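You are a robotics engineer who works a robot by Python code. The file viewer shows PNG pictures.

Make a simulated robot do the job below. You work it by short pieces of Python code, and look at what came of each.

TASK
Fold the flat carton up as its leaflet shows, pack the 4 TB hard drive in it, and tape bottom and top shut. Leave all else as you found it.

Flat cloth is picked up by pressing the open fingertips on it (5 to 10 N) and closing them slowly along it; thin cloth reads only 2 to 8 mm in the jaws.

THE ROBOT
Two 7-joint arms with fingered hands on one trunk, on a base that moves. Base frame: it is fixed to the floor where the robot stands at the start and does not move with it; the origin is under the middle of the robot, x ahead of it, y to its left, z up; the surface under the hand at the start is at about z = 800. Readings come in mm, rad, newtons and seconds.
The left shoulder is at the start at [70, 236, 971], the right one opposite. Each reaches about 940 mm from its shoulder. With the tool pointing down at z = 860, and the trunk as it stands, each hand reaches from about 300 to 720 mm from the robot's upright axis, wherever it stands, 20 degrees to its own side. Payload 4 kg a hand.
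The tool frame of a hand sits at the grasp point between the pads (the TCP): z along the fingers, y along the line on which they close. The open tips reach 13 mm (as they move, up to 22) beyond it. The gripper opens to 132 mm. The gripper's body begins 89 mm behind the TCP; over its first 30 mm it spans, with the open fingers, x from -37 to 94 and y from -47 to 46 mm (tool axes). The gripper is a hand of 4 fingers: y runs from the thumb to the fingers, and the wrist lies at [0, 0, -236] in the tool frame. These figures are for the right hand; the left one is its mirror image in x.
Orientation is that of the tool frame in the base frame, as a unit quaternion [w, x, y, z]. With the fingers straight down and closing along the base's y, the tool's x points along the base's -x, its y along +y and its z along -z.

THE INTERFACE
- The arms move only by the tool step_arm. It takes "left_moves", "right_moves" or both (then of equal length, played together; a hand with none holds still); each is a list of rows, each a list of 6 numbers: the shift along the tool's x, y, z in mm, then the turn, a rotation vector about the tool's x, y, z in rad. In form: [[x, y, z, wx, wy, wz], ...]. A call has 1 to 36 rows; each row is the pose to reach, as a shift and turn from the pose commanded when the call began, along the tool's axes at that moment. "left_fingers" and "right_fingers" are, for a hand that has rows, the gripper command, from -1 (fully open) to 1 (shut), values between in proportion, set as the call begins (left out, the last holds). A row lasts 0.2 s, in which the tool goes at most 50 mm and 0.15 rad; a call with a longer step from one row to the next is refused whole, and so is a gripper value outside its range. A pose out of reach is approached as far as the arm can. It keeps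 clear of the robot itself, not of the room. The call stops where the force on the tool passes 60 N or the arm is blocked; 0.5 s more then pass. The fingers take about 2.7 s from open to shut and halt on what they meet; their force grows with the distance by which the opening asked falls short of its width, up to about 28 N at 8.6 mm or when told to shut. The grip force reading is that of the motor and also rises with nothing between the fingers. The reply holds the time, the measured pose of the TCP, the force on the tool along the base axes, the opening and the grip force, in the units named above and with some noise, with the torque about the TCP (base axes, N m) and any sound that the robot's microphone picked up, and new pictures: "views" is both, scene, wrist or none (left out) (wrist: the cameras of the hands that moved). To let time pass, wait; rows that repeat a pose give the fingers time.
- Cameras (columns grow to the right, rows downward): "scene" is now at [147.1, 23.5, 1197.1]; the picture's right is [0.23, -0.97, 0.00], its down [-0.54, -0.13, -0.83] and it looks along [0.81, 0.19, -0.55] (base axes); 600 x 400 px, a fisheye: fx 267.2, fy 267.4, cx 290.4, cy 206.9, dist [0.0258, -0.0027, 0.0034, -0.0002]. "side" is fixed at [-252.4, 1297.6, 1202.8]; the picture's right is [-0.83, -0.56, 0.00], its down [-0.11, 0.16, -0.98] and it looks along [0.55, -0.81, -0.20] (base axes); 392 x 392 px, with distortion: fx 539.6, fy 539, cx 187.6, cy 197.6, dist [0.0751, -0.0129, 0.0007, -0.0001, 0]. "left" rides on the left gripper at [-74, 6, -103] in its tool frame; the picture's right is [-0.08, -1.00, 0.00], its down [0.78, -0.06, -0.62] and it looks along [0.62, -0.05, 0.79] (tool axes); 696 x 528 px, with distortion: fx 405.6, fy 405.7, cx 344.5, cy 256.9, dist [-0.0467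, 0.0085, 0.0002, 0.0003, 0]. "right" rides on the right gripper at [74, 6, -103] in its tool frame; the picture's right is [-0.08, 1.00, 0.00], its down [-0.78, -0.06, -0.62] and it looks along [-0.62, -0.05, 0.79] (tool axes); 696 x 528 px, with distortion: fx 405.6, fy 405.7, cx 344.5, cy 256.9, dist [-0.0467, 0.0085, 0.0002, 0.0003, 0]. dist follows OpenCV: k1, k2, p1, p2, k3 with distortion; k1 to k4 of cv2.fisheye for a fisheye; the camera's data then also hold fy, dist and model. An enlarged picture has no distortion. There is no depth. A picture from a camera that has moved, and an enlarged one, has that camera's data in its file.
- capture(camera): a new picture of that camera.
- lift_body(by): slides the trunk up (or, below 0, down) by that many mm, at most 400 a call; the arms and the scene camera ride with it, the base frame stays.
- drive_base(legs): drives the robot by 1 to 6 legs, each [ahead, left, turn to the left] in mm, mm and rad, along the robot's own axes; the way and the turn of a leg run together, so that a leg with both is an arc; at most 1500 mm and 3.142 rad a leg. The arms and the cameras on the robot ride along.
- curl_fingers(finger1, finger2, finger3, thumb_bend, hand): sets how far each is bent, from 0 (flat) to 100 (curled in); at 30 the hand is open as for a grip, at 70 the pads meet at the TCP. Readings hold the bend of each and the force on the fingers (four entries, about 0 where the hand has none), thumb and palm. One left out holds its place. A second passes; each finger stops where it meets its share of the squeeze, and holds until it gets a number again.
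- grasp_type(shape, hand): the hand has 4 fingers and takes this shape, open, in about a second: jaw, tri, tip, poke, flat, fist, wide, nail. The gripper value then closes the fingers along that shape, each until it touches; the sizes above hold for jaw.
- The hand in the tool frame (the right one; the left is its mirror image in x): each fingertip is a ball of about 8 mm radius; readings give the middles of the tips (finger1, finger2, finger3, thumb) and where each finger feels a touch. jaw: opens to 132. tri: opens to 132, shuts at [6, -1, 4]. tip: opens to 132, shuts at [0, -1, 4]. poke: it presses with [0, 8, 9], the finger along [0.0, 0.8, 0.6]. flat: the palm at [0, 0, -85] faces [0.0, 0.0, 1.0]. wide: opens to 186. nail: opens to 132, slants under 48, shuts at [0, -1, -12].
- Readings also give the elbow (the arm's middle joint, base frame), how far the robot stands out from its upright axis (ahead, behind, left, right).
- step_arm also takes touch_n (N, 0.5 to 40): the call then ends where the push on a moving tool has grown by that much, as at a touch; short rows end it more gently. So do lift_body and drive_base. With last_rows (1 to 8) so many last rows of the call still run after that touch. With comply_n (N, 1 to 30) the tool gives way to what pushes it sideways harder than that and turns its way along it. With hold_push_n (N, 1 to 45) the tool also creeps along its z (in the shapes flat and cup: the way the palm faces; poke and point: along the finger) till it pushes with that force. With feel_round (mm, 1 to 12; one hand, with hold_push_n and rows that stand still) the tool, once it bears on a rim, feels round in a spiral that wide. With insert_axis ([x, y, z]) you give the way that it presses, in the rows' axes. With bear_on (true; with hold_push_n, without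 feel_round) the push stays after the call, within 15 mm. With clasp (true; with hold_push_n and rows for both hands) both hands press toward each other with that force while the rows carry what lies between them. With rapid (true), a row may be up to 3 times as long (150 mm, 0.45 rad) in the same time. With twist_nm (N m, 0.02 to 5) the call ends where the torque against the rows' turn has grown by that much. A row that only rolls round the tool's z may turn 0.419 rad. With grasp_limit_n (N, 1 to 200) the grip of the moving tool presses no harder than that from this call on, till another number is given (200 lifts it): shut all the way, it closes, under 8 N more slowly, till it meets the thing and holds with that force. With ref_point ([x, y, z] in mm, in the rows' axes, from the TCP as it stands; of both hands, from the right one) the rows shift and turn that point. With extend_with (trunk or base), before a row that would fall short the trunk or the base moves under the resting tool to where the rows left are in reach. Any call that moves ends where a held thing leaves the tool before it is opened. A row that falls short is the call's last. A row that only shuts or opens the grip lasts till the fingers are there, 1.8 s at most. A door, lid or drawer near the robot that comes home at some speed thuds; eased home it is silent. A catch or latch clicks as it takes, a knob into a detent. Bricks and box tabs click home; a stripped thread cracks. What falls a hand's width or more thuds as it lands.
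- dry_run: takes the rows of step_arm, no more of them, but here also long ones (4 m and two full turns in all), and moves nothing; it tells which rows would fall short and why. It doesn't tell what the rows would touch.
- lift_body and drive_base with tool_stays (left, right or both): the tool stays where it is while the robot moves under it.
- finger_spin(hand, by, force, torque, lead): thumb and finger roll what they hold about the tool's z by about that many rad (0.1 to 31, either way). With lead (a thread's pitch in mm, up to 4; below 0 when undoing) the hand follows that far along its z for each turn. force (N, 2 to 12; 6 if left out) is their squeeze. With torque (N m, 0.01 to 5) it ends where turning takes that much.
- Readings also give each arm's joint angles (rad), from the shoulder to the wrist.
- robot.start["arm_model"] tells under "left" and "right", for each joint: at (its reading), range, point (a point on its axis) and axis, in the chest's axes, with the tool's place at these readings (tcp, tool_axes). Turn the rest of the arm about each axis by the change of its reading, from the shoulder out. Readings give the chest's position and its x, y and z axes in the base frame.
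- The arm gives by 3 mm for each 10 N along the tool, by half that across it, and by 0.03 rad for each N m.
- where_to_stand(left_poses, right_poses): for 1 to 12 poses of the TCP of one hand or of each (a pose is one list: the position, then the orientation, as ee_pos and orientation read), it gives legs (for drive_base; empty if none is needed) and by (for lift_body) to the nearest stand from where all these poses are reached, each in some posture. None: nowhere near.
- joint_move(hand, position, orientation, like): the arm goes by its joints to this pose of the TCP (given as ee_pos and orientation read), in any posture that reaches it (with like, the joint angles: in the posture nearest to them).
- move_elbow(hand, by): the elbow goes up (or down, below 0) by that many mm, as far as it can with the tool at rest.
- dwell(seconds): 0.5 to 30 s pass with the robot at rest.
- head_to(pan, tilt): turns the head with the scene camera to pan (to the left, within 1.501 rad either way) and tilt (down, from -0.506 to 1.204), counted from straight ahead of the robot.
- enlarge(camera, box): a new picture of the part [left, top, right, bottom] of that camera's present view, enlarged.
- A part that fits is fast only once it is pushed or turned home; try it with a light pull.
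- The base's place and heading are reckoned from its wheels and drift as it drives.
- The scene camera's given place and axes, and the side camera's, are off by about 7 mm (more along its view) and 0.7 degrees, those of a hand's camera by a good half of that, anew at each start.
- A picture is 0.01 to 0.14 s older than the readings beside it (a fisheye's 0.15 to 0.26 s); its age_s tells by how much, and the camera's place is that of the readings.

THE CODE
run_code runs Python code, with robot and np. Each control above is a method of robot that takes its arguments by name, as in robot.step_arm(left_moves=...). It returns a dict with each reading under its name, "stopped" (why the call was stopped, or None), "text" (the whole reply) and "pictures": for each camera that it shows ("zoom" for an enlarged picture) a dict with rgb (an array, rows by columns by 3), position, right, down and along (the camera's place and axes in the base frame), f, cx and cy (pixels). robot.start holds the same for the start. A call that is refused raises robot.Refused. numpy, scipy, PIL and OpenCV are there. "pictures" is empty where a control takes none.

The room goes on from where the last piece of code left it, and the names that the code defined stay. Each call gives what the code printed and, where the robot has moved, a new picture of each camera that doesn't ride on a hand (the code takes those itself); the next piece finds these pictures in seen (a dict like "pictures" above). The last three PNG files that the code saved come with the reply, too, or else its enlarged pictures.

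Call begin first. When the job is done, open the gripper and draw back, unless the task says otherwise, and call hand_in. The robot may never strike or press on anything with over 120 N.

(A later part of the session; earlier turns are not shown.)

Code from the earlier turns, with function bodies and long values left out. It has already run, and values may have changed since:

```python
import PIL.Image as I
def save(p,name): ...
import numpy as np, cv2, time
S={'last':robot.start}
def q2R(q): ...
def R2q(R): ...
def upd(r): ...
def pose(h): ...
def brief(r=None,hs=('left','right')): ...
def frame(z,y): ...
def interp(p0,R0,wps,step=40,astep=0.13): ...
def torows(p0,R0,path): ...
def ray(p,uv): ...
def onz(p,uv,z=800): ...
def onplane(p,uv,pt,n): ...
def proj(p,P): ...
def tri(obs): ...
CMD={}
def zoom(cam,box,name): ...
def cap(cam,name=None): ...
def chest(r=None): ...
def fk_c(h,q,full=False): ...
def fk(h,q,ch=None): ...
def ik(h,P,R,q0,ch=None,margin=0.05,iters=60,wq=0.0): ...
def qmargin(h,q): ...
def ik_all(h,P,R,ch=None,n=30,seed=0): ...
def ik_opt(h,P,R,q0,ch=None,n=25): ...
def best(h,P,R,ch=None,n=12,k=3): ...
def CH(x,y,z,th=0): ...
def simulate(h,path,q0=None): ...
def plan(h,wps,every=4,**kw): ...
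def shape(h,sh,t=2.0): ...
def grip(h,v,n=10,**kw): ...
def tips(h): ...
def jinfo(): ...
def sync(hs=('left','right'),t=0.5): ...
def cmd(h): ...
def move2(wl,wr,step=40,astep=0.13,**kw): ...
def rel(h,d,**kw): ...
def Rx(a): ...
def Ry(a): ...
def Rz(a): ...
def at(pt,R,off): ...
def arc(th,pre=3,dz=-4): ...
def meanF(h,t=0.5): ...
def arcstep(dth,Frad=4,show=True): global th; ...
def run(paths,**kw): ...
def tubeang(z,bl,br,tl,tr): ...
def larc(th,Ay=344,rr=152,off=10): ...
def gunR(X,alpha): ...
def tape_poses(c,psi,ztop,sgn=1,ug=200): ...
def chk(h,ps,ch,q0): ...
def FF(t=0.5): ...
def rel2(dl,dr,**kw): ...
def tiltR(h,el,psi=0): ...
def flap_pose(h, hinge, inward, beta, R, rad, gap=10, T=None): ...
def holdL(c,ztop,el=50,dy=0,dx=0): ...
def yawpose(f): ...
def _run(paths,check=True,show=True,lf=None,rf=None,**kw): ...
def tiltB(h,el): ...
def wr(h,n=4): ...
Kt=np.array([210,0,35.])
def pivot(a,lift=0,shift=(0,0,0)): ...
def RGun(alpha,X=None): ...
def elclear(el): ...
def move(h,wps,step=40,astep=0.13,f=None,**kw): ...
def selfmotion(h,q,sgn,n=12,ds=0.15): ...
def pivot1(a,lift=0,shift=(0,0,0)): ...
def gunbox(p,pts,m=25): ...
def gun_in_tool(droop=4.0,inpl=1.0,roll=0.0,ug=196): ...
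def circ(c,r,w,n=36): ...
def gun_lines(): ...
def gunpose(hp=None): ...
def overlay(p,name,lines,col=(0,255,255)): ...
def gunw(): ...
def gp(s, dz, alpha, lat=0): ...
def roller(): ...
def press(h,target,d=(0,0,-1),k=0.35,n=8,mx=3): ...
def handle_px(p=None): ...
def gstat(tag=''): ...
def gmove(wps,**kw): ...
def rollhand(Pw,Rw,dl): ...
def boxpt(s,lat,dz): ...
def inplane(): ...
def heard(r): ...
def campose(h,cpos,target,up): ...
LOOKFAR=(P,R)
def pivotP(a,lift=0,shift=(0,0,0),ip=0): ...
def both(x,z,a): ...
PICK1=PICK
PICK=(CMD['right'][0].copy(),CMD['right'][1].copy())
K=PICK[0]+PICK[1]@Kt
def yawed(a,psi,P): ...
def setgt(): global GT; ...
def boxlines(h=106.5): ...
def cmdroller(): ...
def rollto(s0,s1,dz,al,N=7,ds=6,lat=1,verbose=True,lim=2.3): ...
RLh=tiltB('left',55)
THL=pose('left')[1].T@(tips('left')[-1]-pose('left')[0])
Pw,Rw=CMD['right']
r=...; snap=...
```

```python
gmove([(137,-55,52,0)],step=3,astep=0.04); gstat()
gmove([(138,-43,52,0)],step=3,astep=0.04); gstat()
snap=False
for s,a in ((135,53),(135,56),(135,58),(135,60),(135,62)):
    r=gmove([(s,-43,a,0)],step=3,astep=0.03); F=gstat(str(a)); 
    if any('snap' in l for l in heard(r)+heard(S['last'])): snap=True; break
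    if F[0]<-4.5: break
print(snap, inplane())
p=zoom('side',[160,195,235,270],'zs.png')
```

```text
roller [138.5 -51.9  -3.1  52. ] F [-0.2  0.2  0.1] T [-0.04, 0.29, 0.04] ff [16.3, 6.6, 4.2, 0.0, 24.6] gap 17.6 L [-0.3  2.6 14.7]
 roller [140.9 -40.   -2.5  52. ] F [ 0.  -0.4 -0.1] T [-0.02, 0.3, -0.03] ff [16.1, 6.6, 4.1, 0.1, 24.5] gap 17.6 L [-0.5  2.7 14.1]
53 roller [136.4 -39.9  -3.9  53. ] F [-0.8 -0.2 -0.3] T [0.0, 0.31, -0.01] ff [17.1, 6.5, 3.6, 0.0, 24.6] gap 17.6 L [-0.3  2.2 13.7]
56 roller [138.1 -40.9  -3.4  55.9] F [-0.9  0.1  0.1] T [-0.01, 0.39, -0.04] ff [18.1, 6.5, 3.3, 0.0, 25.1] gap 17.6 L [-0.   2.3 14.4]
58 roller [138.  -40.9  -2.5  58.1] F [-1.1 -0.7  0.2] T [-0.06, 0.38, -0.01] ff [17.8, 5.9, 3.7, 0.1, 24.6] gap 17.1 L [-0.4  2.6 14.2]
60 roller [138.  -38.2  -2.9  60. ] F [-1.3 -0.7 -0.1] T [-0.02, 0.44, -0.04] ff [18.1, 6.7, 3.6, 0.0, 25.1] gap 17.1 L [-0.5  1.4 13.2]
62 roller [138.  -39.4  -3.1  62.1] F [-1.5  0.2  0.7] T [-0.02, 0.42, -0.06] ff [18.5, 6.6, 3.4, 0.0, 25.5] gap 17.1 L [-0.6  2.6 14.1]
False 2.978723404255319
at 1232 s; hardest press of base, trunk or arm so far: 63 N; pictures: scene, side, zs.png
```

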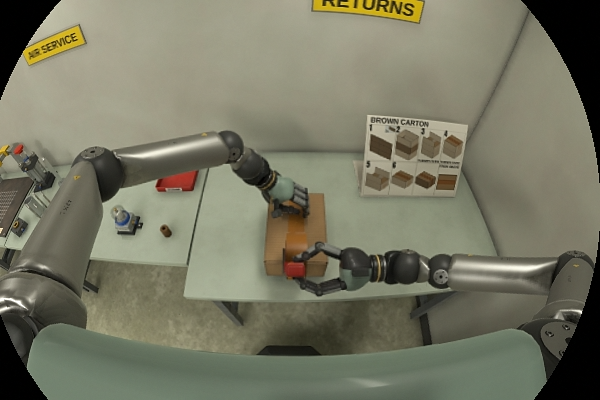

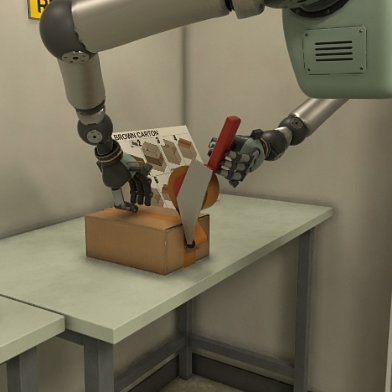

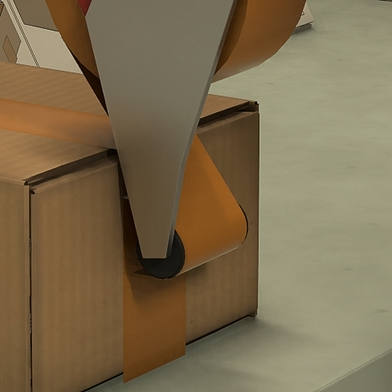

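```python
gmove([(134,-42,57,0)],step=3,astep=0.03); gstat()
snap=False
for s in (131,128,125,122,119):
    r=gmove([(s,-42,56,0)],step=3,astep=0.03); F=gstat(str(s)); 
    if any('snap' in l for l in heard(r)+heard(S['last'])): snap=True; break
    if F[0]<-4.2: break
print(snap, inplane())
p=zoom('side',[160,195,235,270],'zs.png')
```

```text
roller [138.3 -38.   -2.7  57.2] F [-0.4 -0.1 -0.1] T [-0.04, 0.36, -0.01] ff [16.7, 6.6, 4.1, 0.0, 24.9] gap 17.1 L [-0.7  2.2 14.2]
131 roller [134.9 -38.3  -3.2  56.2] F [-2.2 -0.   0.5] T [-0.07, 0.51, -0.03] ff [18.4, 6.6, 3.3, 0.0, 25.1] gap 17.1 L [-0.3  1.7 14.5]
  !! heard: snap
128 roller [131.2 -39.1  -2.4  56.3] F [-3.2 -0.5  0.8] T [-0.06, 0.6, 0.02] ff [20.0, 6.3, 3.0, 0.0, 25.5] gap 17.1 L [-0.5  1.9 14.4]
True 4.148936170212766
at 1236 s; hardest press of base, trunk or arm so far: 63 N; pictures: scene, side, zs.png
```

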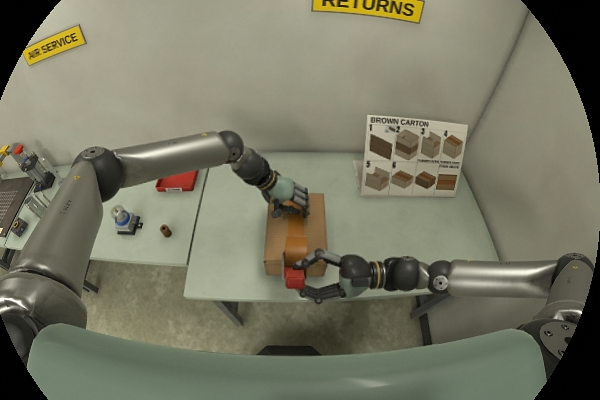

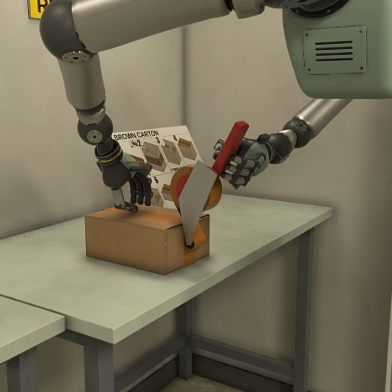

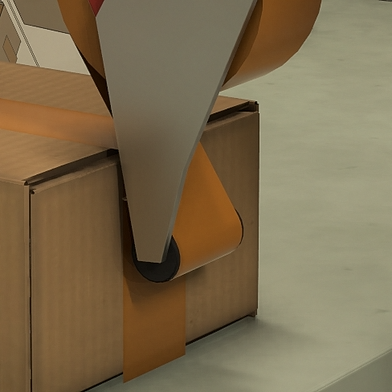

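```python
for i in range(3):
    r=rel('right',[-10,0,0],show=False,step=3); gstat(str(heard(r)))
p=zoom('side',[160,195,235,270],'zs.png')
```

```text
[] roller [139.8 -37.2  -2.8  55.5] F [ 0.5 -0.2  0.1] T [-0.02, 0.3, -0.03] ff [16.4, 6.2, 4.3, 0.0, 24.6] gap 17.1 L [-0.3  2.1 14.2]
[] roller [148.5 -39.6  -1.4  55.8] F [0.1 0.1 0. ] T [-0.02, 0.24, 0.0] ff [16.4, 6.3, 4.3, 0.0, 24.7] gap 17.1 L [-0.2  2.2 14.7]
[] roller [160.3 -37.   -3.6  55.8] F [-0.1  0.2  0.3] T [-0.03, 0.24, 0.03] ff [16.5, 6.2, 4.3, 0.0, 24.6] gap 17.1 L [-0.5  2.4 14.4]
at 1241 s; hardest press of base, trunk or arm so far: 63 N; pictures: scene, side, zs.png
```

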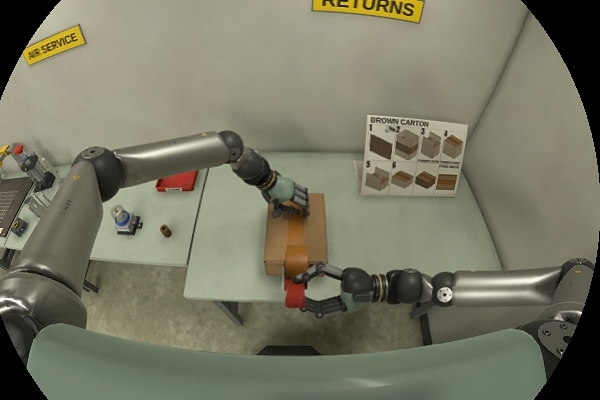

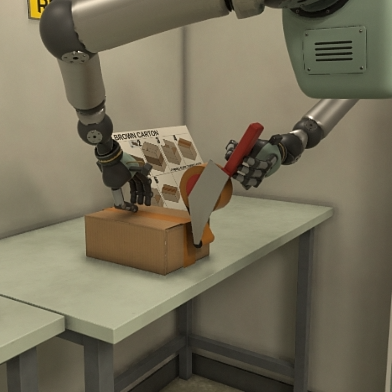

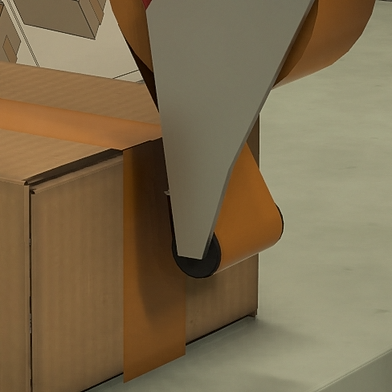

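```python
gmove([(175,-15,70,-20),(170,10,85,-170)],step=15,astep=0.08); gstat()
rel('left',[0,0,10],show=False,stop_ok=True,step=4); 
move('left',[at(boxpt(-40,60,70),RLh,THL),at(boxpt(-20,170,110),RLh,THL)],step=25,show=False)
p=zoom('scene',[245,182,345,282],'zc.png')
p=zoom('side',[75,170,225,320],'zs.png')
p=zoom('side',[155,205,225,275],'zs2.png')
print(LOOKFAR)
```

```text
roller [ 172.1   15.5 -170.8   84.8] F [ 0.1  0.1 -0.2] T [-0.03, 0.14, -0.01] ff [15.0, 5.9, 5.3, 0.0, 25.9] gap 17.2 L [-0.8  2.8 14.8]
(array([ 727. ,  361.2, 1009.4]), array([[-0.3,  0.9,  0.2],
       [ 0.6,  0.3, -0.8],
       [-0.8, -0.1, -0.6]]))
at 1249 s; hardest press of base, trunk or arm so far: 63 N; pictures: scene, side, zc.png, zs.png, zs2.png
```

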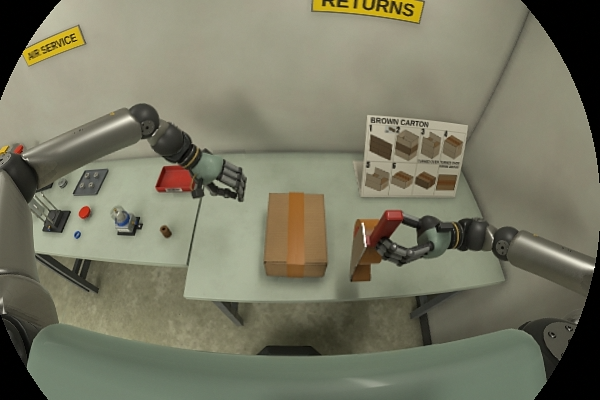

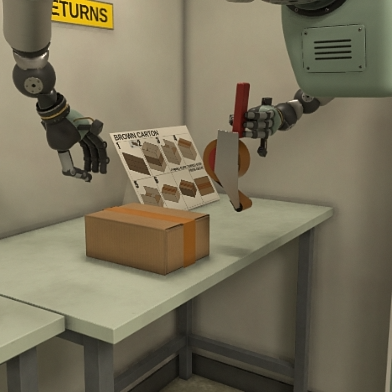

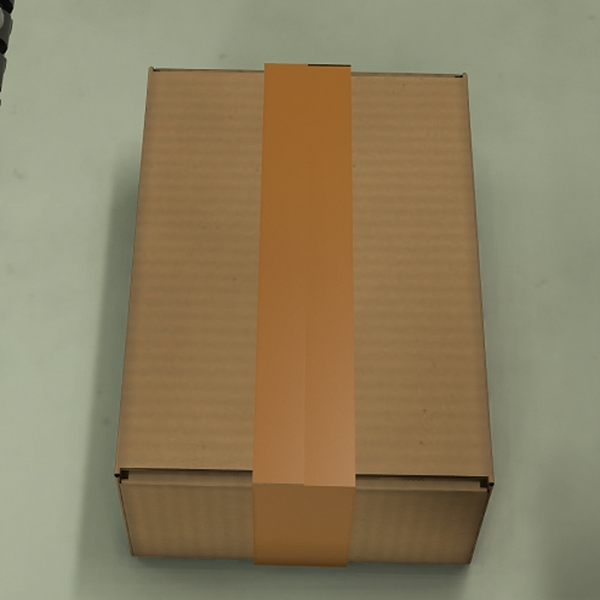

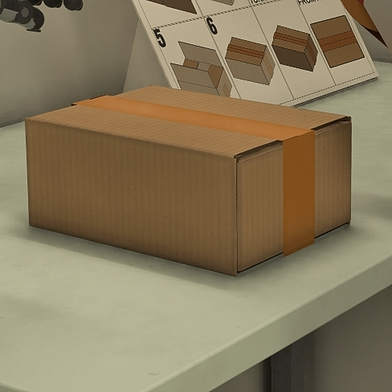

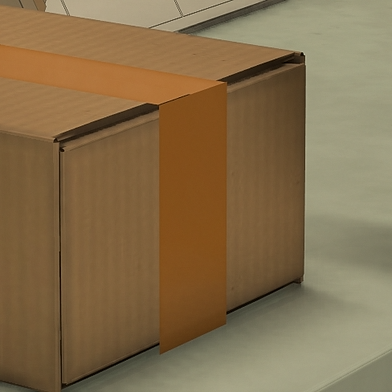

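```python
PF=LOOKFAR[0]+[18,20,25-60]
wps=[(np.array([660,480,1030.]),None),(PF+[0,30,40],LOOKFAR[1]),(PF,LOOKFAR[1])]
plan('left',wps,every=2)
```

```text
[1.57, 0.75, -1.83, 1.47, -0.88, 0.47, 0.82] 0.0 [ 343.9  783.9 1365.8]
[1.58, 0.56, -1.89, 1.11, -0.91, 0.64, 0.71] 0.0 [ 379.5  729.  1368. ]
[1.53, 0.51, -1.84, 0.98, -0.95, 0.7, 0.89] 0.0 [ 387.3  711.9 1354.3]
[1.49, 0.45, -1.78, 0.86, -0.98, 0.74, 1.07] 0.0 [ 393.5  694.6 1340.9]
[1.44, 0.4, -1.72, 0.74, -1.02, 0.77, 1.24] 0.0 [ 398.1  677.4 1328.4]
[1.41, 0.35, -1.66, 0.63, -1.04, 0.78, 1.42] 0.0 [ 401.4  661.  1317.1]
[1.37, 0.31, -1.58, 0.53, -1.07, 0.76, 1.61] 0.0 [ 403.5  645.9 1307.4]
[1.34, 0.27, -1.47, 0.45, -1.09, 0.71, 1.79] 0.0 [ 404.6  632.7 1299.3]
[1.31, 0.23, -1.34, 0.38, -1.11, 0.61, 1.97] 0.0 [ 405.2  620.9 1292.9]
[1.28, 0.17, -1.36, 0.31, -1.04, 0.62, 2.1] 0.001 [ 405.3  598.7 1282.7]
[1.27, 0.13, -1.47, 0.28, -0.93, 0.7, 2.19] 0.001 [ 403.7  583.3 1273.6]
every row is in reach
left fingertips at the last pose, as now bent (base frame): [[766.0, 368.0, 986.0], [759.0, 380.0, 968.0], [753.0, 393.0, 950.0], [734.0, 372.0, 972.0]]
at 1249 s; hardest press of base, trunk or arm so far: 63 N; pictures: scene, side
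```

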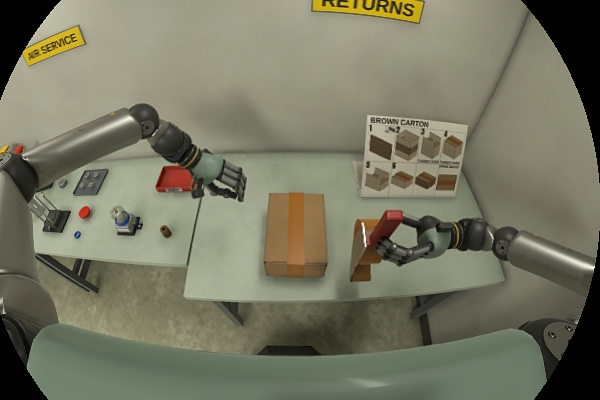

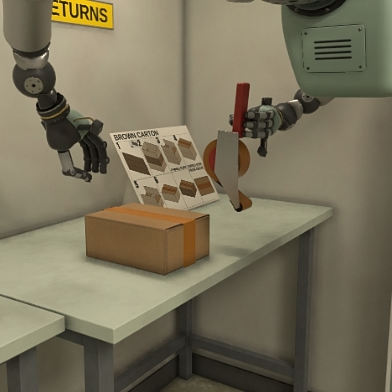

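```python
PF=LOOKFAR[0]+[8,25,-20]
wps=[(np.array([650,480,1030.]),None),(PF+[-10,30,30],LOOKFAR[1]),(PF,LOOKFAR[1])]
move('left',wps,step=25,astep=0.1,show=False)
p=cap('left','l.png')
u=proj(p,[boxpt(-123,0,-50)])[0]; print(u)
x0=int(np.clip(u[0]-130,0,696-260)); y0=int(np.clip(u[1]-100,0,528-200))
p=zoom('left',[x0,y0,x0+260,y0+200],'zl.png')
```

```text
[442.6 239.4]
at 1255 s; hardest press of base, trunk or arm so far: 63 N; pictures: scene, side, l.png, zl.png
```

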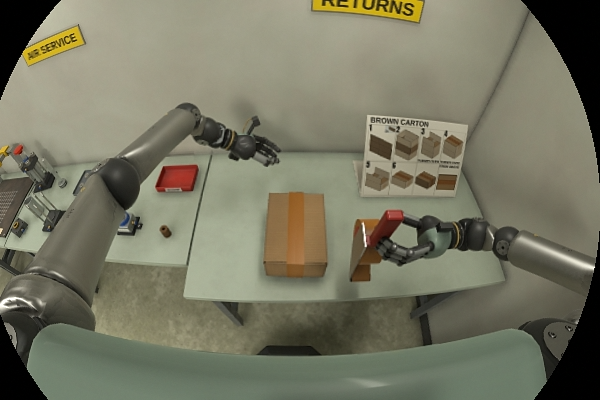

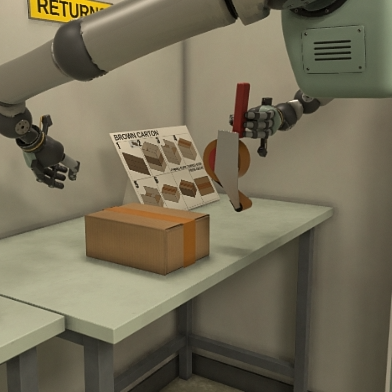

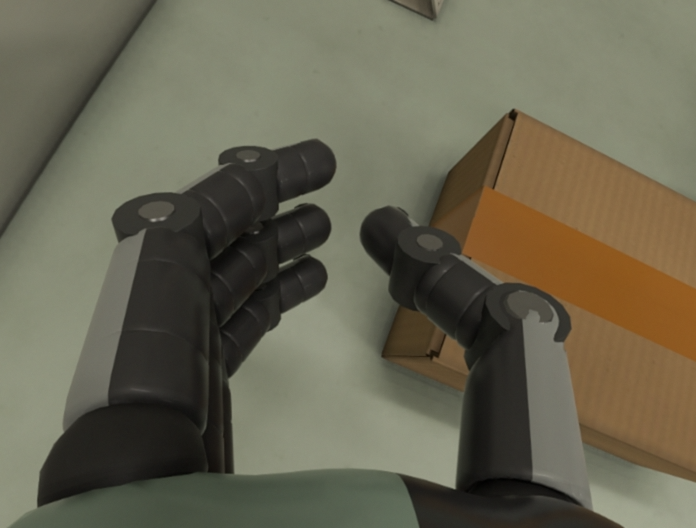

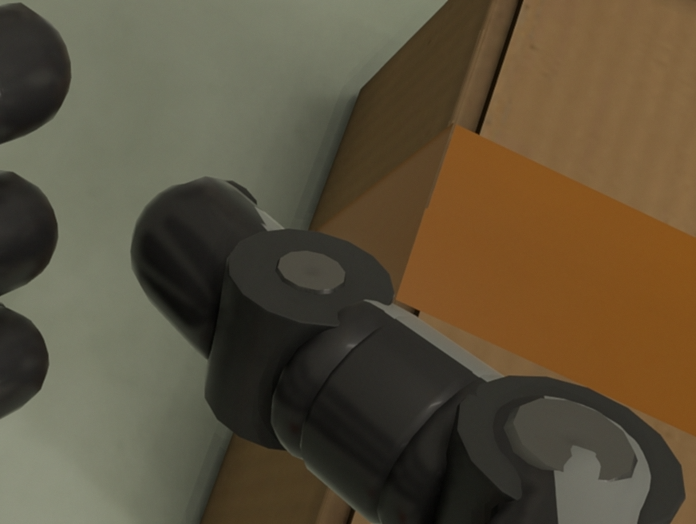

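```python
grip('left',-0.3,8)
p=zoom('left',[340,110,580,370],'zl.png')
move('left',[(PF+[-10,40,40],LOOKFAR[1]),(np.array([620,520,1060.]),RLh),(np.array([480,560,1060.]),RLh)],step=30,astep=0.1,show=False)
print(PICK1, PICK, K, Kt)
print(setgt(), roller(), gunpose())
cap('right','r.png')
```

```text
(array([ 584. , -206.7,  835.2]), array([[-1. , -0.2, -0. ],
       [-0.2,  1. ,  0. ],
       [-0. ,  0. , -1. ]])) (array([ 581.4, -207.1,  835.6]), array([[-1. , -0.2, -0. ],
       [-0.2,  1. , -0. ],
       [ 0. , -0. , -1. ]])) [ 377.2 -256.8  801.5] [210.   0.  35.]
-1.8085106382978722 [ 158.8   12.6 -171.7   81.2] (array([379.5, 145.9, 918.1]), array([[-0.2,  1. ,  0. ],
       [ 0. , -0. ,  1. ],
       [ 1. ,  0.2, -0. ]]))
at 1266 s; hardest press of base, trunk or arm so far: 63 N; pictures: scene, side, zl.png, r.png
```

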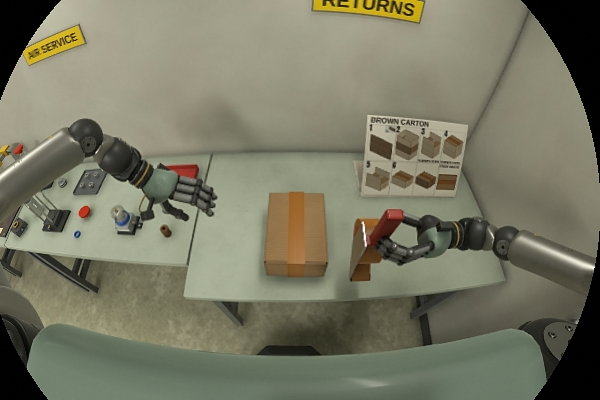

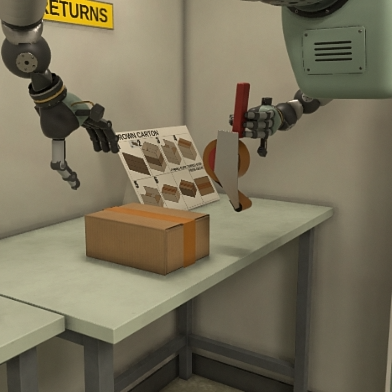

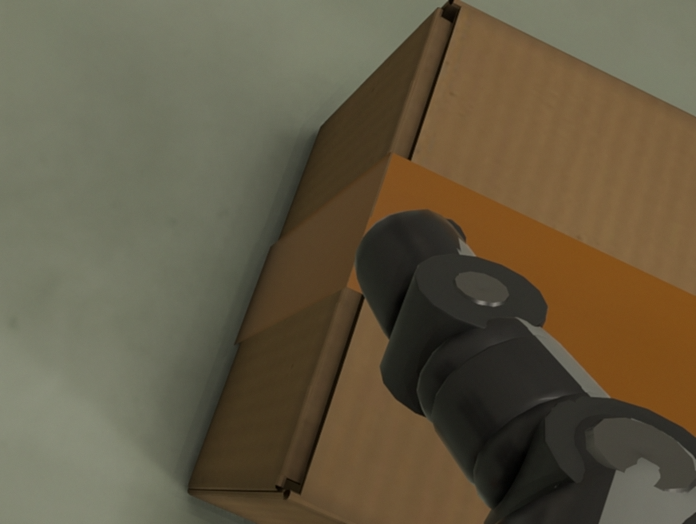

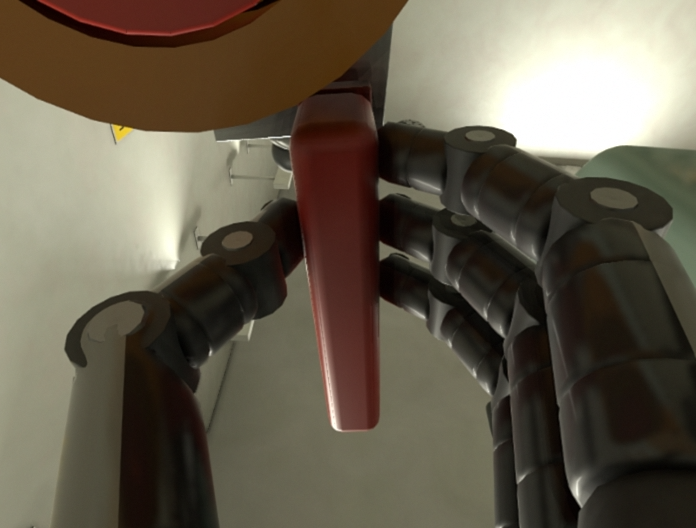

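```python
print(S['last']['chest position'], S['last']['robot x, y, heading'], np.round(S['last']['right_joint angles'],2), S['last']['right_elbow'])
wpsG=[(np.array([480,70,1100.]),RGun(90)),yawed(78,40,[540,-70,1070]),yawed(62,15,[545,-170,1040]),pivotP(50,20),pivotP(50,0),pivotP(30,0),pivotP(15,0),pivotP(0,0)]
plan('right',wpsG,every=2)
```

```text
[5.0, 332.2, 1373.0] [0.5, 333.2, 0.009] [ 0.9  1.5 -1.6  2.  -0.   1.  -0.8] [124.8, -244.9, 1330.5]
[0.92, 1.42, -1.57, 1.87, -0.03, 1.11, -0.77] 0.0 [ 140.6 -242.5 1322.5]
[0.94, 1.33, -1.54, 1.64, -0.03, 1.24, -0.66] 0.0 [ 168.1 -232.8 1305.5]
[0.87, 1.32, -1.46, 1.52, 0.01, 1.25, -0.57] 0.0 [ 166.9 -232.  1300.1]
[0.75, 1.4, -1.37, 1.54, 0.15, 1.11, -0.46] 0.0 [ 140.  -240.8 1311.6]
[0.67, 1.47, -1.35, 1.55, 0.27, 0.94, -0.37] 0.0 [ 121.8 -246.1 1325.1]
[0.64, 1.55, -1.36, 1.6, 0.29, 0.74, -0.31] 0.0 [ 104.  -250.3 1345.1]
[0.64, 1.63, -1.36, 1.66, 0.22, 0.51, -0.26] 0.0 [  87.1 -252.5 1367.5]
[0.62, 1.71, -1.37, 1.73, 0.16, 0.31, -0.2] 0.0 [  70.5 -252.4 1389.5]
[0.6, 1.79, -1.41, 1.8, 0.1, 0.15, -0.12] 0.0 [  54.6 -250.2 1411.7]
[0.61, 1.68, -1.32, 1.72, -0.12, 0.11, -0.14] 0.0 [  77.8 -252.7 1382.2]
[0.72, 1.45, -1.16, 1.54, -0.63, 0.02, -0.2] 0.0 [ 130.2 -245.4 1329.2]
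[0.85, 1.25, -1.14, 1.31, -0.92, -0.05, -0.27] 0.0 [ 186.5 -223.6 1291. ]
[0.98, 1.02, -1.21, 0.98, -1.11, -0.1, -0.37] 0.0 [ 253.6 -182.8 1266. ]
[1.16, 0.58, -1.57, 0.21, -1.19, 0.14, -0.57] 0.001 [ 356.   -67.  1249.8]
[1.16, 0.58, -1.57, 0.21, -1.19, 0.14, -0.57] 0.001 [ 356.   -67.  1249.8]
every row is in reach
right fingertips at the last pose, as now bent (base frame): [[556.0, -201.0, 833.0], [578.0, -195.0, 831.0], [601.0, -190.0, 831.0], [586.0, -228.0, 832.0]]
at 1266 s; hardest press of base, trunk or arm so far: 63 N; pictures: scene, side
```

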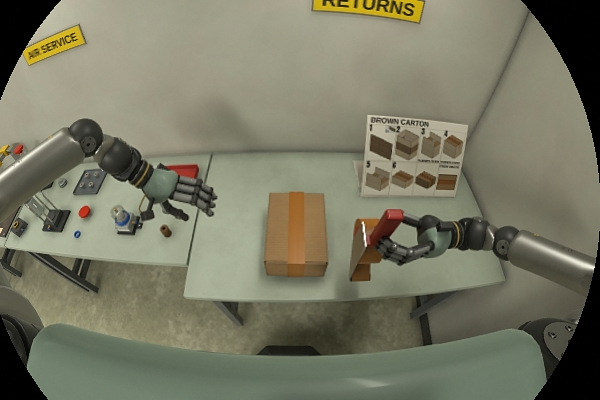

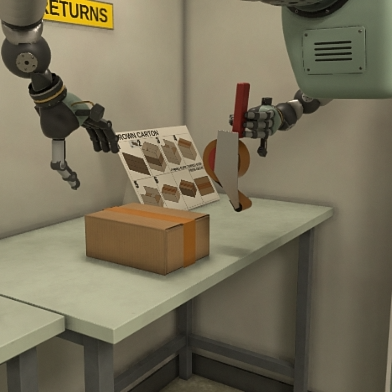

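```python
move('right',wpsG[:3],step=18,astep=0.07,show=False); gstat()
ip=inplane(); print(ip, handle_px(), S['last']['right_elbow'], np.round(S['last']['right_joint angles'],2))
move('right',[pivotP(52,30,ip=ip)],step=12,astep=0.05,show=False); gstat()
ip=inplane(); print(ip, handle_px(), S['last']['right_elbow'], np.round(S['last']['right_joint angles'],2), S['last']['chest position'])
setgt(); print(gunpose())
cap('right','r.png'); p=zoom('side',[215,110,345,240],'zs.png')
```

```text
roller [  74.6  -40.7 -507.5  113.1] F [ 0.1  0.2 -0.3] T [0.11, -0.02, -0.03] ff [13.1, 6.9, 6.5, 0.0, 26.6] gap 16.8 L [-0.4 -0.1 -0.3]
-1.276595744680851 [np.float64(335.0), np.float64(355.5), 437] [73.1, -253.6, 1374.7] [ 0.8  1.7 -1.4  1.7  0.1  0.4 -0.2]
 roller [ 174.   -43.1 -552.   126.1] F [ 0.1 -0.1  0.2] T [0.11, -0.15, -0.01] ff [12.8, 7.7, 5.6, 0.0, 26.2] gap 16.6 L [-0.1  0.5 -0. ]
-1.702127659574468 [np.float64(334.5), np.float64(357.0), 441] [40.6, -244.7, 1418.7] [ 0.7  1.8 -1.5  1.8  0.1  0.2 -0.1] [4.9, 331.3, 1373.1]
(array([ 357.9, -233.7,  862.4]), array([[ 0.6,  0.2,  0.8],
       [ 0.2, -1. ,  0.2],
       [ 0.8,  0. , -0.6]]))
at 1275 s; hardest press of base, trunk or arm so far: 63 N; pictures: scene, side, r.png, zs.png
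```

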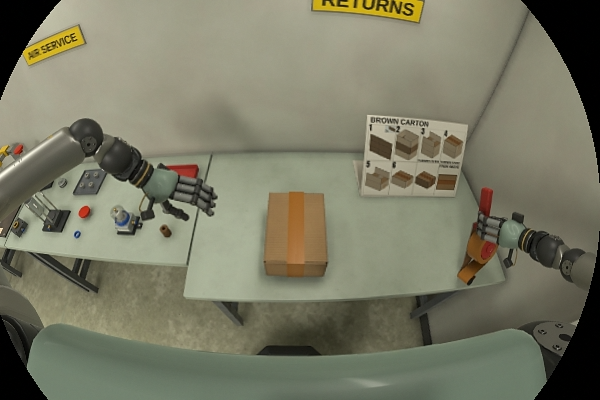

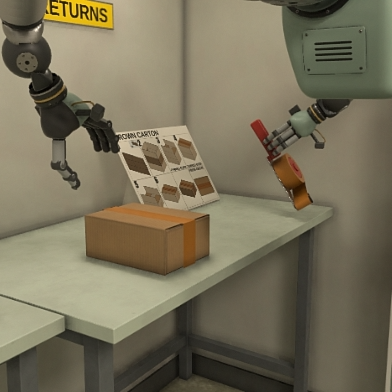

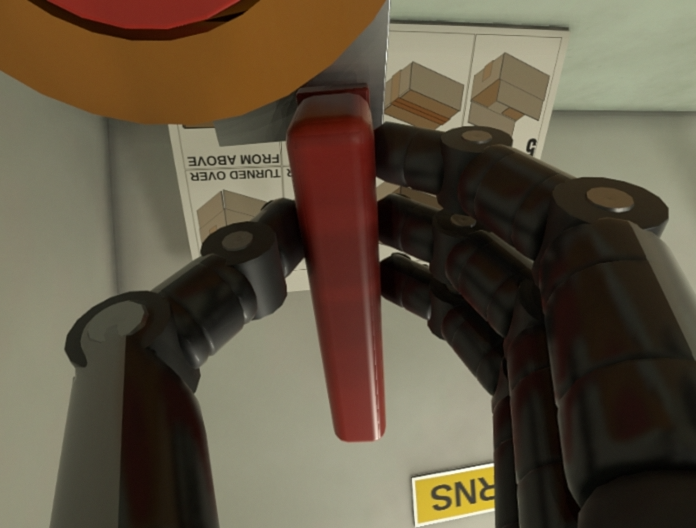

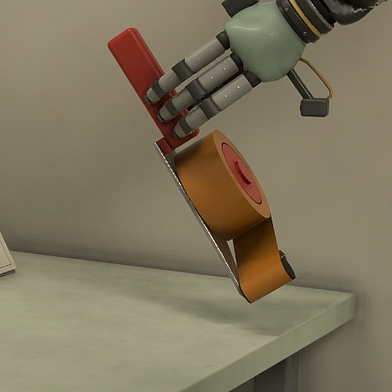

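```python
print(gunpose(pivotP(0,0,ip=ip)))
o=gunpose(pivotP(0,0,ip=ip))[0]; SH=np.array([388.5-o[0]+2,(-215-o[1])*0.6,0]); print(SH)
move('right',[pivotP(52,14,SH,ip=ip)],step=5,astep=0.05,show=False); F=gstat()
lift=14
for i in range(14):
    lift-=2
    move('right',[pivotP(52,lift,SH,ip=ip)],step=3,astep=0.05,show=False); F=gstat(str(lift))
    if F[2]>0.9: break
p=zoom('side',[215,110,345,240],'zs.png')
```

```text
(array([ 382.6, -223.5,  828.4]), array([[ 1. ,  0.2,  0. ],
       [ 0.2, -1. , -0. ],
       [ 0. ,  0. , -1. ]]))
[7.9 5.1 0. ]
 roller [ 167.4  -58.1 -543.3  126.5] F [ 0.2 -0.3  0.1] T [0.13, -0.12, -0.03] ff [12.6, 7.3, 5.5, 0.0, 25.6] gap 16.6 L [-0.1 -0.3 -0.1]
12 roller [ 168.7  -59.7 -545.   126.5] F [-0.1  0.1 -0.1] T [0.11, -0.15, 0.01] ff [12.6, 7.3, 5.8, 0.0, 25.6] gap 16.6 L [0.1 0.2 0.4]
10 roller [ 165.9  -62.5 -544.9  126.5] F [ 0.5 -0.2  0.2] T [0.09, -0.12, -0.02] ff [13.0, 7.2, 5.8, 0.1, 25.9] gap 16.2 L [-0.   0.3 -0. ]
8 roller [ 167.1  -63.9 -544.2  126.5] F [-0.2  0.1  0.1] T [0.14, -0.15, 0.01] ff [13.1, 7.1, 5.7, 0.0, 26.0] gap 16.2 L [-0.1  0.2 -0.3]
6 roller [ 167.6  -66.8 -545.8  126.5] F [ 0.5 -0.3 -0.6] T [0.08, -0.12, 0.01] ff [13.2, 7.1, 5.8, 0.0, 26.2] gap 16.2 L [-0.  -0.2  0.3]
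4 roller [ 167.2  -67.7 -546.1  126.5] F [-0.1  0.1  0. ] T [0.12, -0.12, -0.01] ff [13.2, 7.1, 5.8, 0.0, 26.3] gap 16.2 L [-0.3  0.3 -0.2]
2 roller [ 167.9  -70.4 -546.3  126.5] F [-0.1 -0.3  0.1] T [0.14, -0.14, 0.0] ff [13.2, 7.0, 5.8, 0.0, 26.2] gap 16.2 L [0.4 0.5 0.1]
0 roller [ 167.3  -72.6 -545.3  126.5] F [ 0.2  0.3 -0. ] T [0.14, -0.16, -0.01] ff [13.2, 7.1, 5.8, 0.1, 26.1] gap 16.2 L [0.2 0.5 0.4]
-2 roller [ 166.8  -73.5 -544.8  126.5] F [ 0.1  0.1 -0.3] T [0.14, -0.12, -0.03] ff [13.3, 7.1, 5.8, 0.0, 26.2] gap 16.2 L [ 0.   0.2 -0. ]
-4 roller [ 166.7  -77.  -545.1  126.5] F [ 0.  -0.   0.1] T [0.15, -0.1, 0.0] ff [13.4, 7.1, 5.7, 0.0, 26.2] gap 16.2 L [ 0.2  0.  -0.2]
-6 roller [ 167.1  -78.2 -544.2  126.6] F [ 0.8 -0.3  1.1] T [0.15, -0.08, 0.04] ff [13.5, 6.4, 6.2, 0.0, 26.4] gap 16.2 L [-0.3 -0.2  0.4]
at 1287 s; hardest press of base, trunk or arm so far: 63 N; pictures: scene, side, zs.png
```

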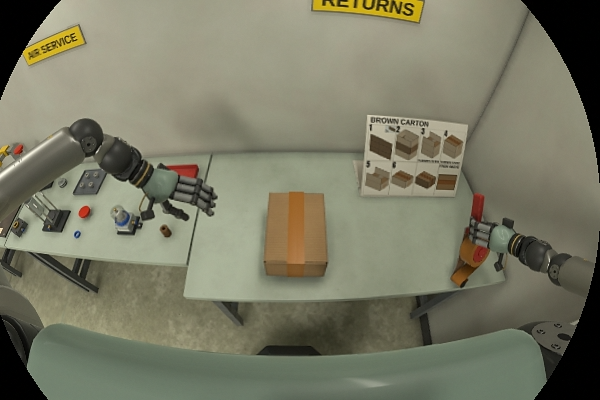

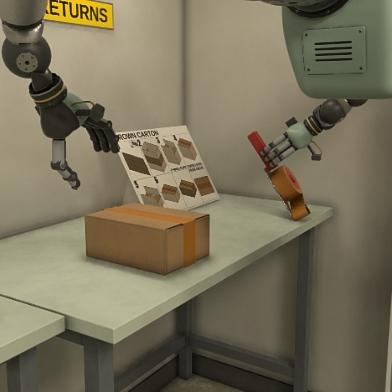

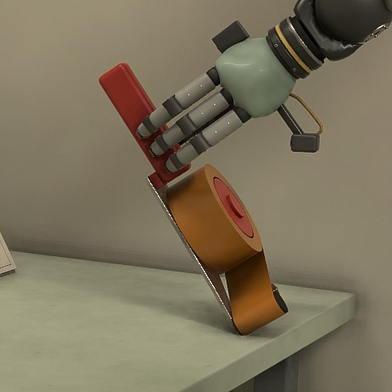

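```python
def info(): print('   ',np.round(S['last']['right_joint angles'],2), S['last']['right_elbow'], S['last']['chest position'])
for a in (44,36,28):
    move('right',[pivotP(a,-6*np.sin(np.radians(a))/np.sin(np.radians(52)),SH,ip=ip)],step=8,astep=0.04,show=False); F=gstat(str(a)); info()
r=robot.lift_body(by=-90,tool_stays='both'); print(r['stopped']); sync(); gstat('trunk'); info()
print(pose('right')[0], pivotP(28,-3.6,SH,ip=ip)[0])
p=zoom('side',[215,110,345,240],'zs.png')
```

```text
44 roller [ 167.   -74.1 -544.3  134.3] F [0.1 0.1 0.6] T [0.17, 0.03, 0.0] ff [13.8, 6.1, 6.1, 0.0, 26.1] gap 16.1 L [ 0.2 -0.3  0.1]
    [ 0.7  1.7 -1.4  1.7 -0.1  0.1 -0.1] [76.5, -250.4, 1381.7] [5.2, 331.4, 1373.1]
36 roller [ 159.   -73.4 -541.3  142.5] F [0.3 0.  1.7] T [0.15, 0.05, -0.02] ff [14.5, 6.5, 6.0, 0.0, 27.1] gap 16.5 L [-0.2  0.   0.2]
    [ 0.8  1.6 -1.3  1.6 -0.4  0.1 -0.1] [106.5, -248.8, 1351.9] [4.4, 330.9, 1372.8]
28 roller [ 156.8  -74.  -539.4  150.3] F [-0.5  0.1  1.5] T [0.17, 0.1, -0.03] ff [14.9, 6.3, 5.6, 0.1, 26.7] gap 16.4 L [-0.4  0.1 -0.1]
    [ 0.8  1.4 -1.2  1.5 -0.7  0.  -0.2] [146.7, -239.8, 1322.7] [4.7, 330.9, 1372.8]
None
trunk roller [ 155.6  -73.5 -541.1  150.3] F [0.9 0.2 2.3] T [0.19, 0.05, -0.04] ff [14.6, 6.3, 5.8, 0.1, 26.7] gap 16.4 L [ 0.2 -0.1  0.2]
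    [ 0.9  1.5 -1.1  1.6 -0.9  0.  -0.1] [125.4, -245.2, 1265.0] [4.1, 331.3, 1283.4]
[ 549.3 -212.9  931.3] [ 549.8 -211.4  926.7]
at 1295 s; hardest press of base, trunk or arm so far: 63 N; pictures: scene, side, zs.png
```

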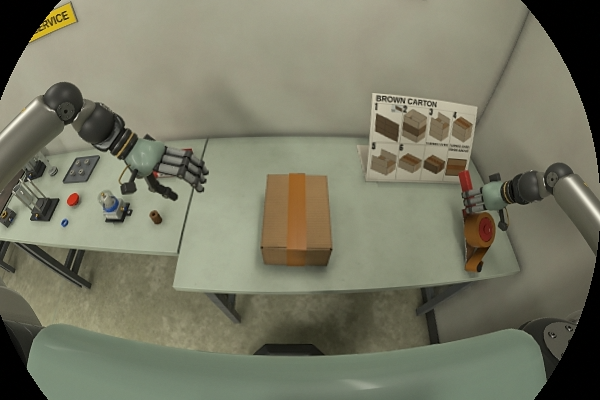

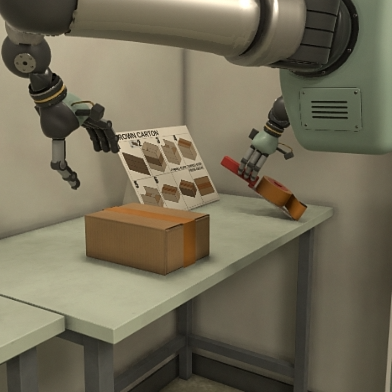

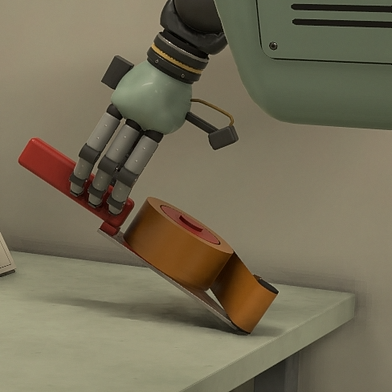

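```python
for a in (21,14,8,4):
    move('right',[pivotP(a,-6*np.sin(np.radians(a))/np.sin(np.radians(52))+1,SH,ip=ip)],step=8,astep=0.04,show=False); F=gstat(str(a)); info()
    if F[2]>8: break
print(pose('right')[0], tips('right')[:,2])
p=zoom('side',[205,150,325,270],'zs.png')
```

```text
21 roller [ 153.8  -74.9 -539.4  158. ] F [1.4 0.5 2.3] T [0.13, 0.11, -0.03] ff [14.9, 6.0, 5.8, 0.0, 26.8] gap 16.4 L [-0.3 -0.1 -0.1]
    [ 1.   1.3 -1.1  1.4 -1.1 -0.  -0.1] [169.0, -232.8, 1236.8] [3.3, 332.1, 1284.7]
14 roller [ 149.3  -77.2 -537.   164.7] F [-0.3  0.2  1.6] T [0.12, 0.14, -0.05] ff [14.2, 5.9, 6.4, 0.1, 26.5] gap 16.4 L [-0.   0.3  0. ]
    [ 1.1  1.2 -1.2  1.3 -1.2 -0.1 -0.2] [219.8, -211.3, 1226.7] [3.4, 332.0, 1284.7]
8 roller [ 144.9  -77.  -536.1  171.2] F [0.9 0.3 2.3] T [0.13, 0.09, -0.01] ff [13.2, 5.6, 6.8, 0.0, 25.8] gap 15.7 L [-0.1  0.3  0.1]
    [ 1.2  1.1 -1.2  1.1 -1.3 -0.1 -0.3] [262.2, -188.2, 1214.5] [5.1, 331.8, 1284.5]
4 roller [ 143.6  -76.4 -537.1  175.2] F [ 0.2 -0.   2. ] T [0.15, 0.12, 0.0] ff [13.2, 5.6, 7.0, 0.0, 25.8] gap 15.7 L [-0.4  0.6 -0.2]
    [ 1.2  0.9 -1.3  0.9 -1.4 -0.1 -0.3] [286.2, -167.9, 1213.1] [5.6, 332.9, 1284.3]
[ 586.4 -203.5  849.8] [845.9 844.1 846.1 845.8]
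at 1303 s; hardest press of base, trunk or arm so far: 63 N; pictures: scene, side, zs.png
```

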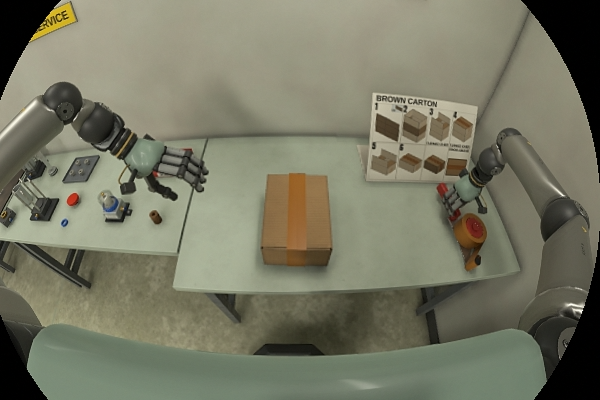

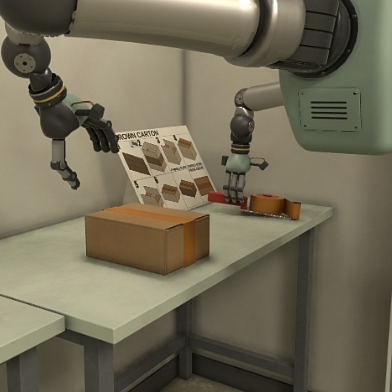

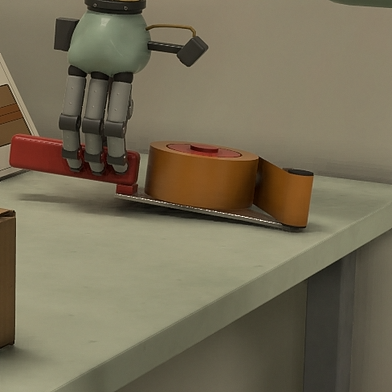

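```python
for a,l in ((2,1),(0,2),(0,0),(0,-1.5),(0,-3),(0,-4.5),(0,-6),(0,-7.5),(0,-9)):
    move('right',[pivotP(a,l,SH,ip=ip)],step=3,astep=0.03,show=False); F=gstat(str((a,l)))
    if F[2]>4.2: break
print(pose('right')[0], tips('right')[:,2])
p=zoom('side',[205,150,325,270],'zs.png')
```

```text
(2, 1) roller [ 143.7  -76.3 -536.4  177.3] F [ 0.4 -0.3  2.4] T [0.09, 0.14, -0.04] ff [12.5, 6.2, 7.3, 0.0, 26.0] gap 16.2 L [-0.1 -0.2  0.1]
(0, 2) roller [ 140.1  -75.5 -535.9  179.6] F [-0.   0.5  2.9] T [0.04, 0.13, -0.01] ff [12.7, 6.5, 7.2, 0.0, 26.4] gap 16.2 L [-0.2 -0.1  0.1]
(0, 0) roller [ 141.8  -76.6 -534.5  179.6] F [1.  0.  4.1] T [0.03, 0.17, -0.04] ff [12.8, 6.6, 7.6, 0.0, 26.9] gap 16.2 L [ 0.1 -0.3 -0.3]
(0, -1.5) roller [ 142.   -76.7 -534.6  179.6] F [2.3 0.4 6.1] T [-0.05, 0.16, 0.0] ff [13.0, 6.8, 7.8, 0.0, 27.5] gap 16.2 L [-0.5 -0.1  0.6]
[ 589.1 -200.8  834.8] [831.6 828.4 830.  832.1]
at 1308 s; hardest press of base, trunk or arm so far: 63 N; pictures: scene, side, zs.png
```

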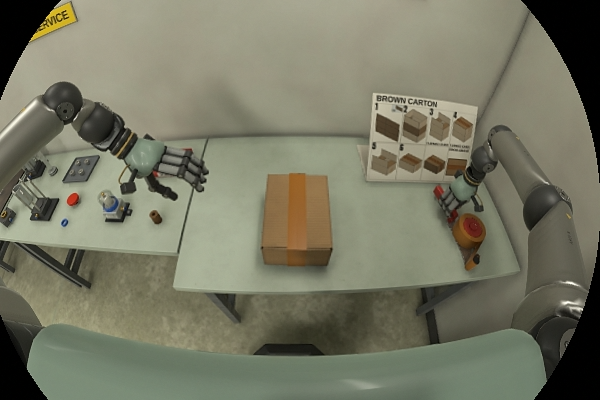

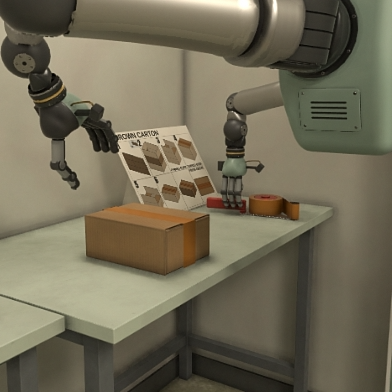

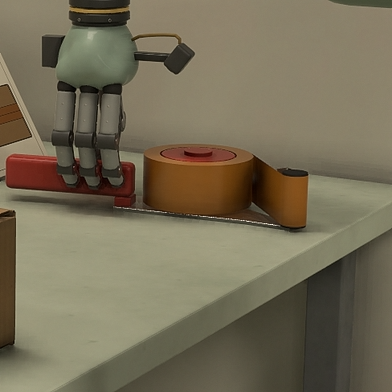

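```python
move('right',[pivotP(0,0,SH,ip=ip)],step=3,astep=0.03,show=False)
grip('right',0.7,4); print(heard(S['last'])); grip('right',0.2,5); gstat('open')
r=rel('right',[0,0,80],step=10,show=False); print(heard(r)); info()
wps=[(np.array([520,-120,1000.]),None),(np.array([470,-40,1030.]),None)]
plan('right',wps,every=2)
cap('right','r.png'); p=zoom('side',[205,150,325,270],'zs.png')
```

```text
[]
open roller [ 142.   -76.1 -536.9  179.7] F [ 0.4 -0.   3.8] T [-0.01, -0.01, 0.02] ff [0.0, 0.1, 0.0, 0.1, 0.0] gap 52.9 L [-0.2  0.2 -0.3]
[]
    [ 1.5  0.9 -1.6  0.9 -1.5  0.  -0.2] [309.9, -154.7, 1264.9] [5.5, 333.1, 1282.6]
[1.66, 0.98, -1.87, 1.12, -1.41, 0.14, -0.06] 0.0 [ 294.2 -173.2 1293.8]
[1.91, 1.06, -2.06, 1.46, -1.41, 0.18, 0.17] 0.0 [ 263.8 -191.2 1332.9]
[2.11, 1.08, -2.19, 1.72, -1.42, 0.22, 0.38] 0.0 [ 244.6 -196.8 1361.7]
[2.21, 1.07, -2.21, 1.95, -1.42, 0.25, 0.6] 0.001 [ 237.7 -195.2 1380. ]
[2.21, 1.07, -2.21, 1.95, -1.42, 0.25, 0.6] 0.001 [ 237.7 -195.2 1380. ]
every row is in reach
right fingertips at the last pose, as now bent (base frame): [[439.0, -12.0, 1025.0], [462.0, -7.0, 1025.0], [484.0, -3.0, 1025.0], [477.0, -76.0, 1027.0]]
at 1314 s; hardest press of base, trunk or arm so far: 63 N; pictures: scene, side, r.png, zs.png
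```

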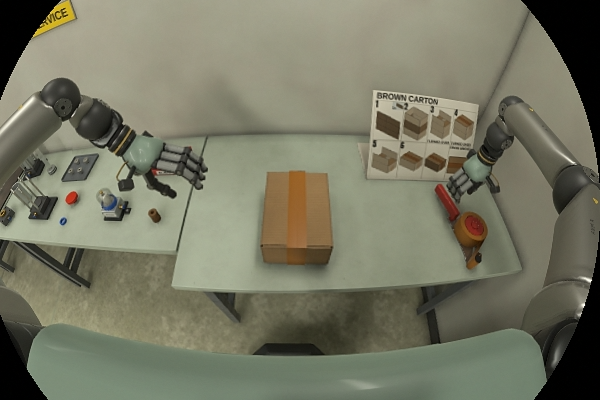

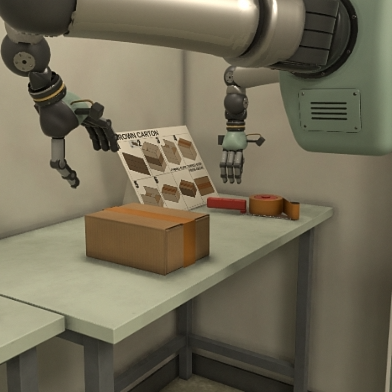

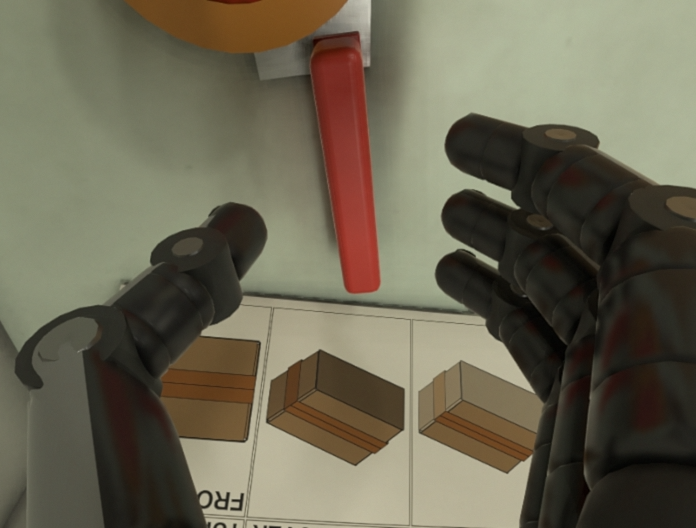

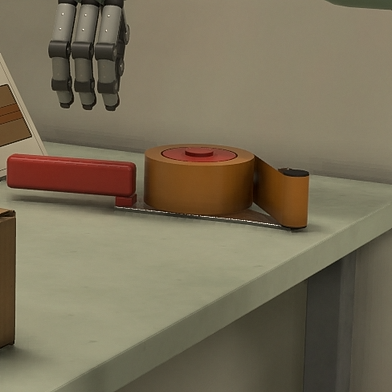

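```python
move('right',[(np.array([515,-120,990.]),None)],step=20,show=False)
grip('right',-1,8); grip('left',-1,5)
p0=robot.start['pictures']; print(p0.keys())
a=np.array(p0['side']['rgb']).astype('uint8'); b=np.array(cap('side')['rgb']).astype('uint8')
I.fromarray(np.hstack([a,b])).resize((1568,784),I.LANCZOS).save('cmp.png')
save(p0['scene'],'s0.png')
p=zoom('scene',[350,75,490,200],'leaf.png')
```

```text
dict_keys(['scene', 'right', 'left', 'side'])
at 1322 s; hardest press of base, trunk or arm so far: 63 N; pictures: scene, side, cmp.png, s0.png, leaf.png
```

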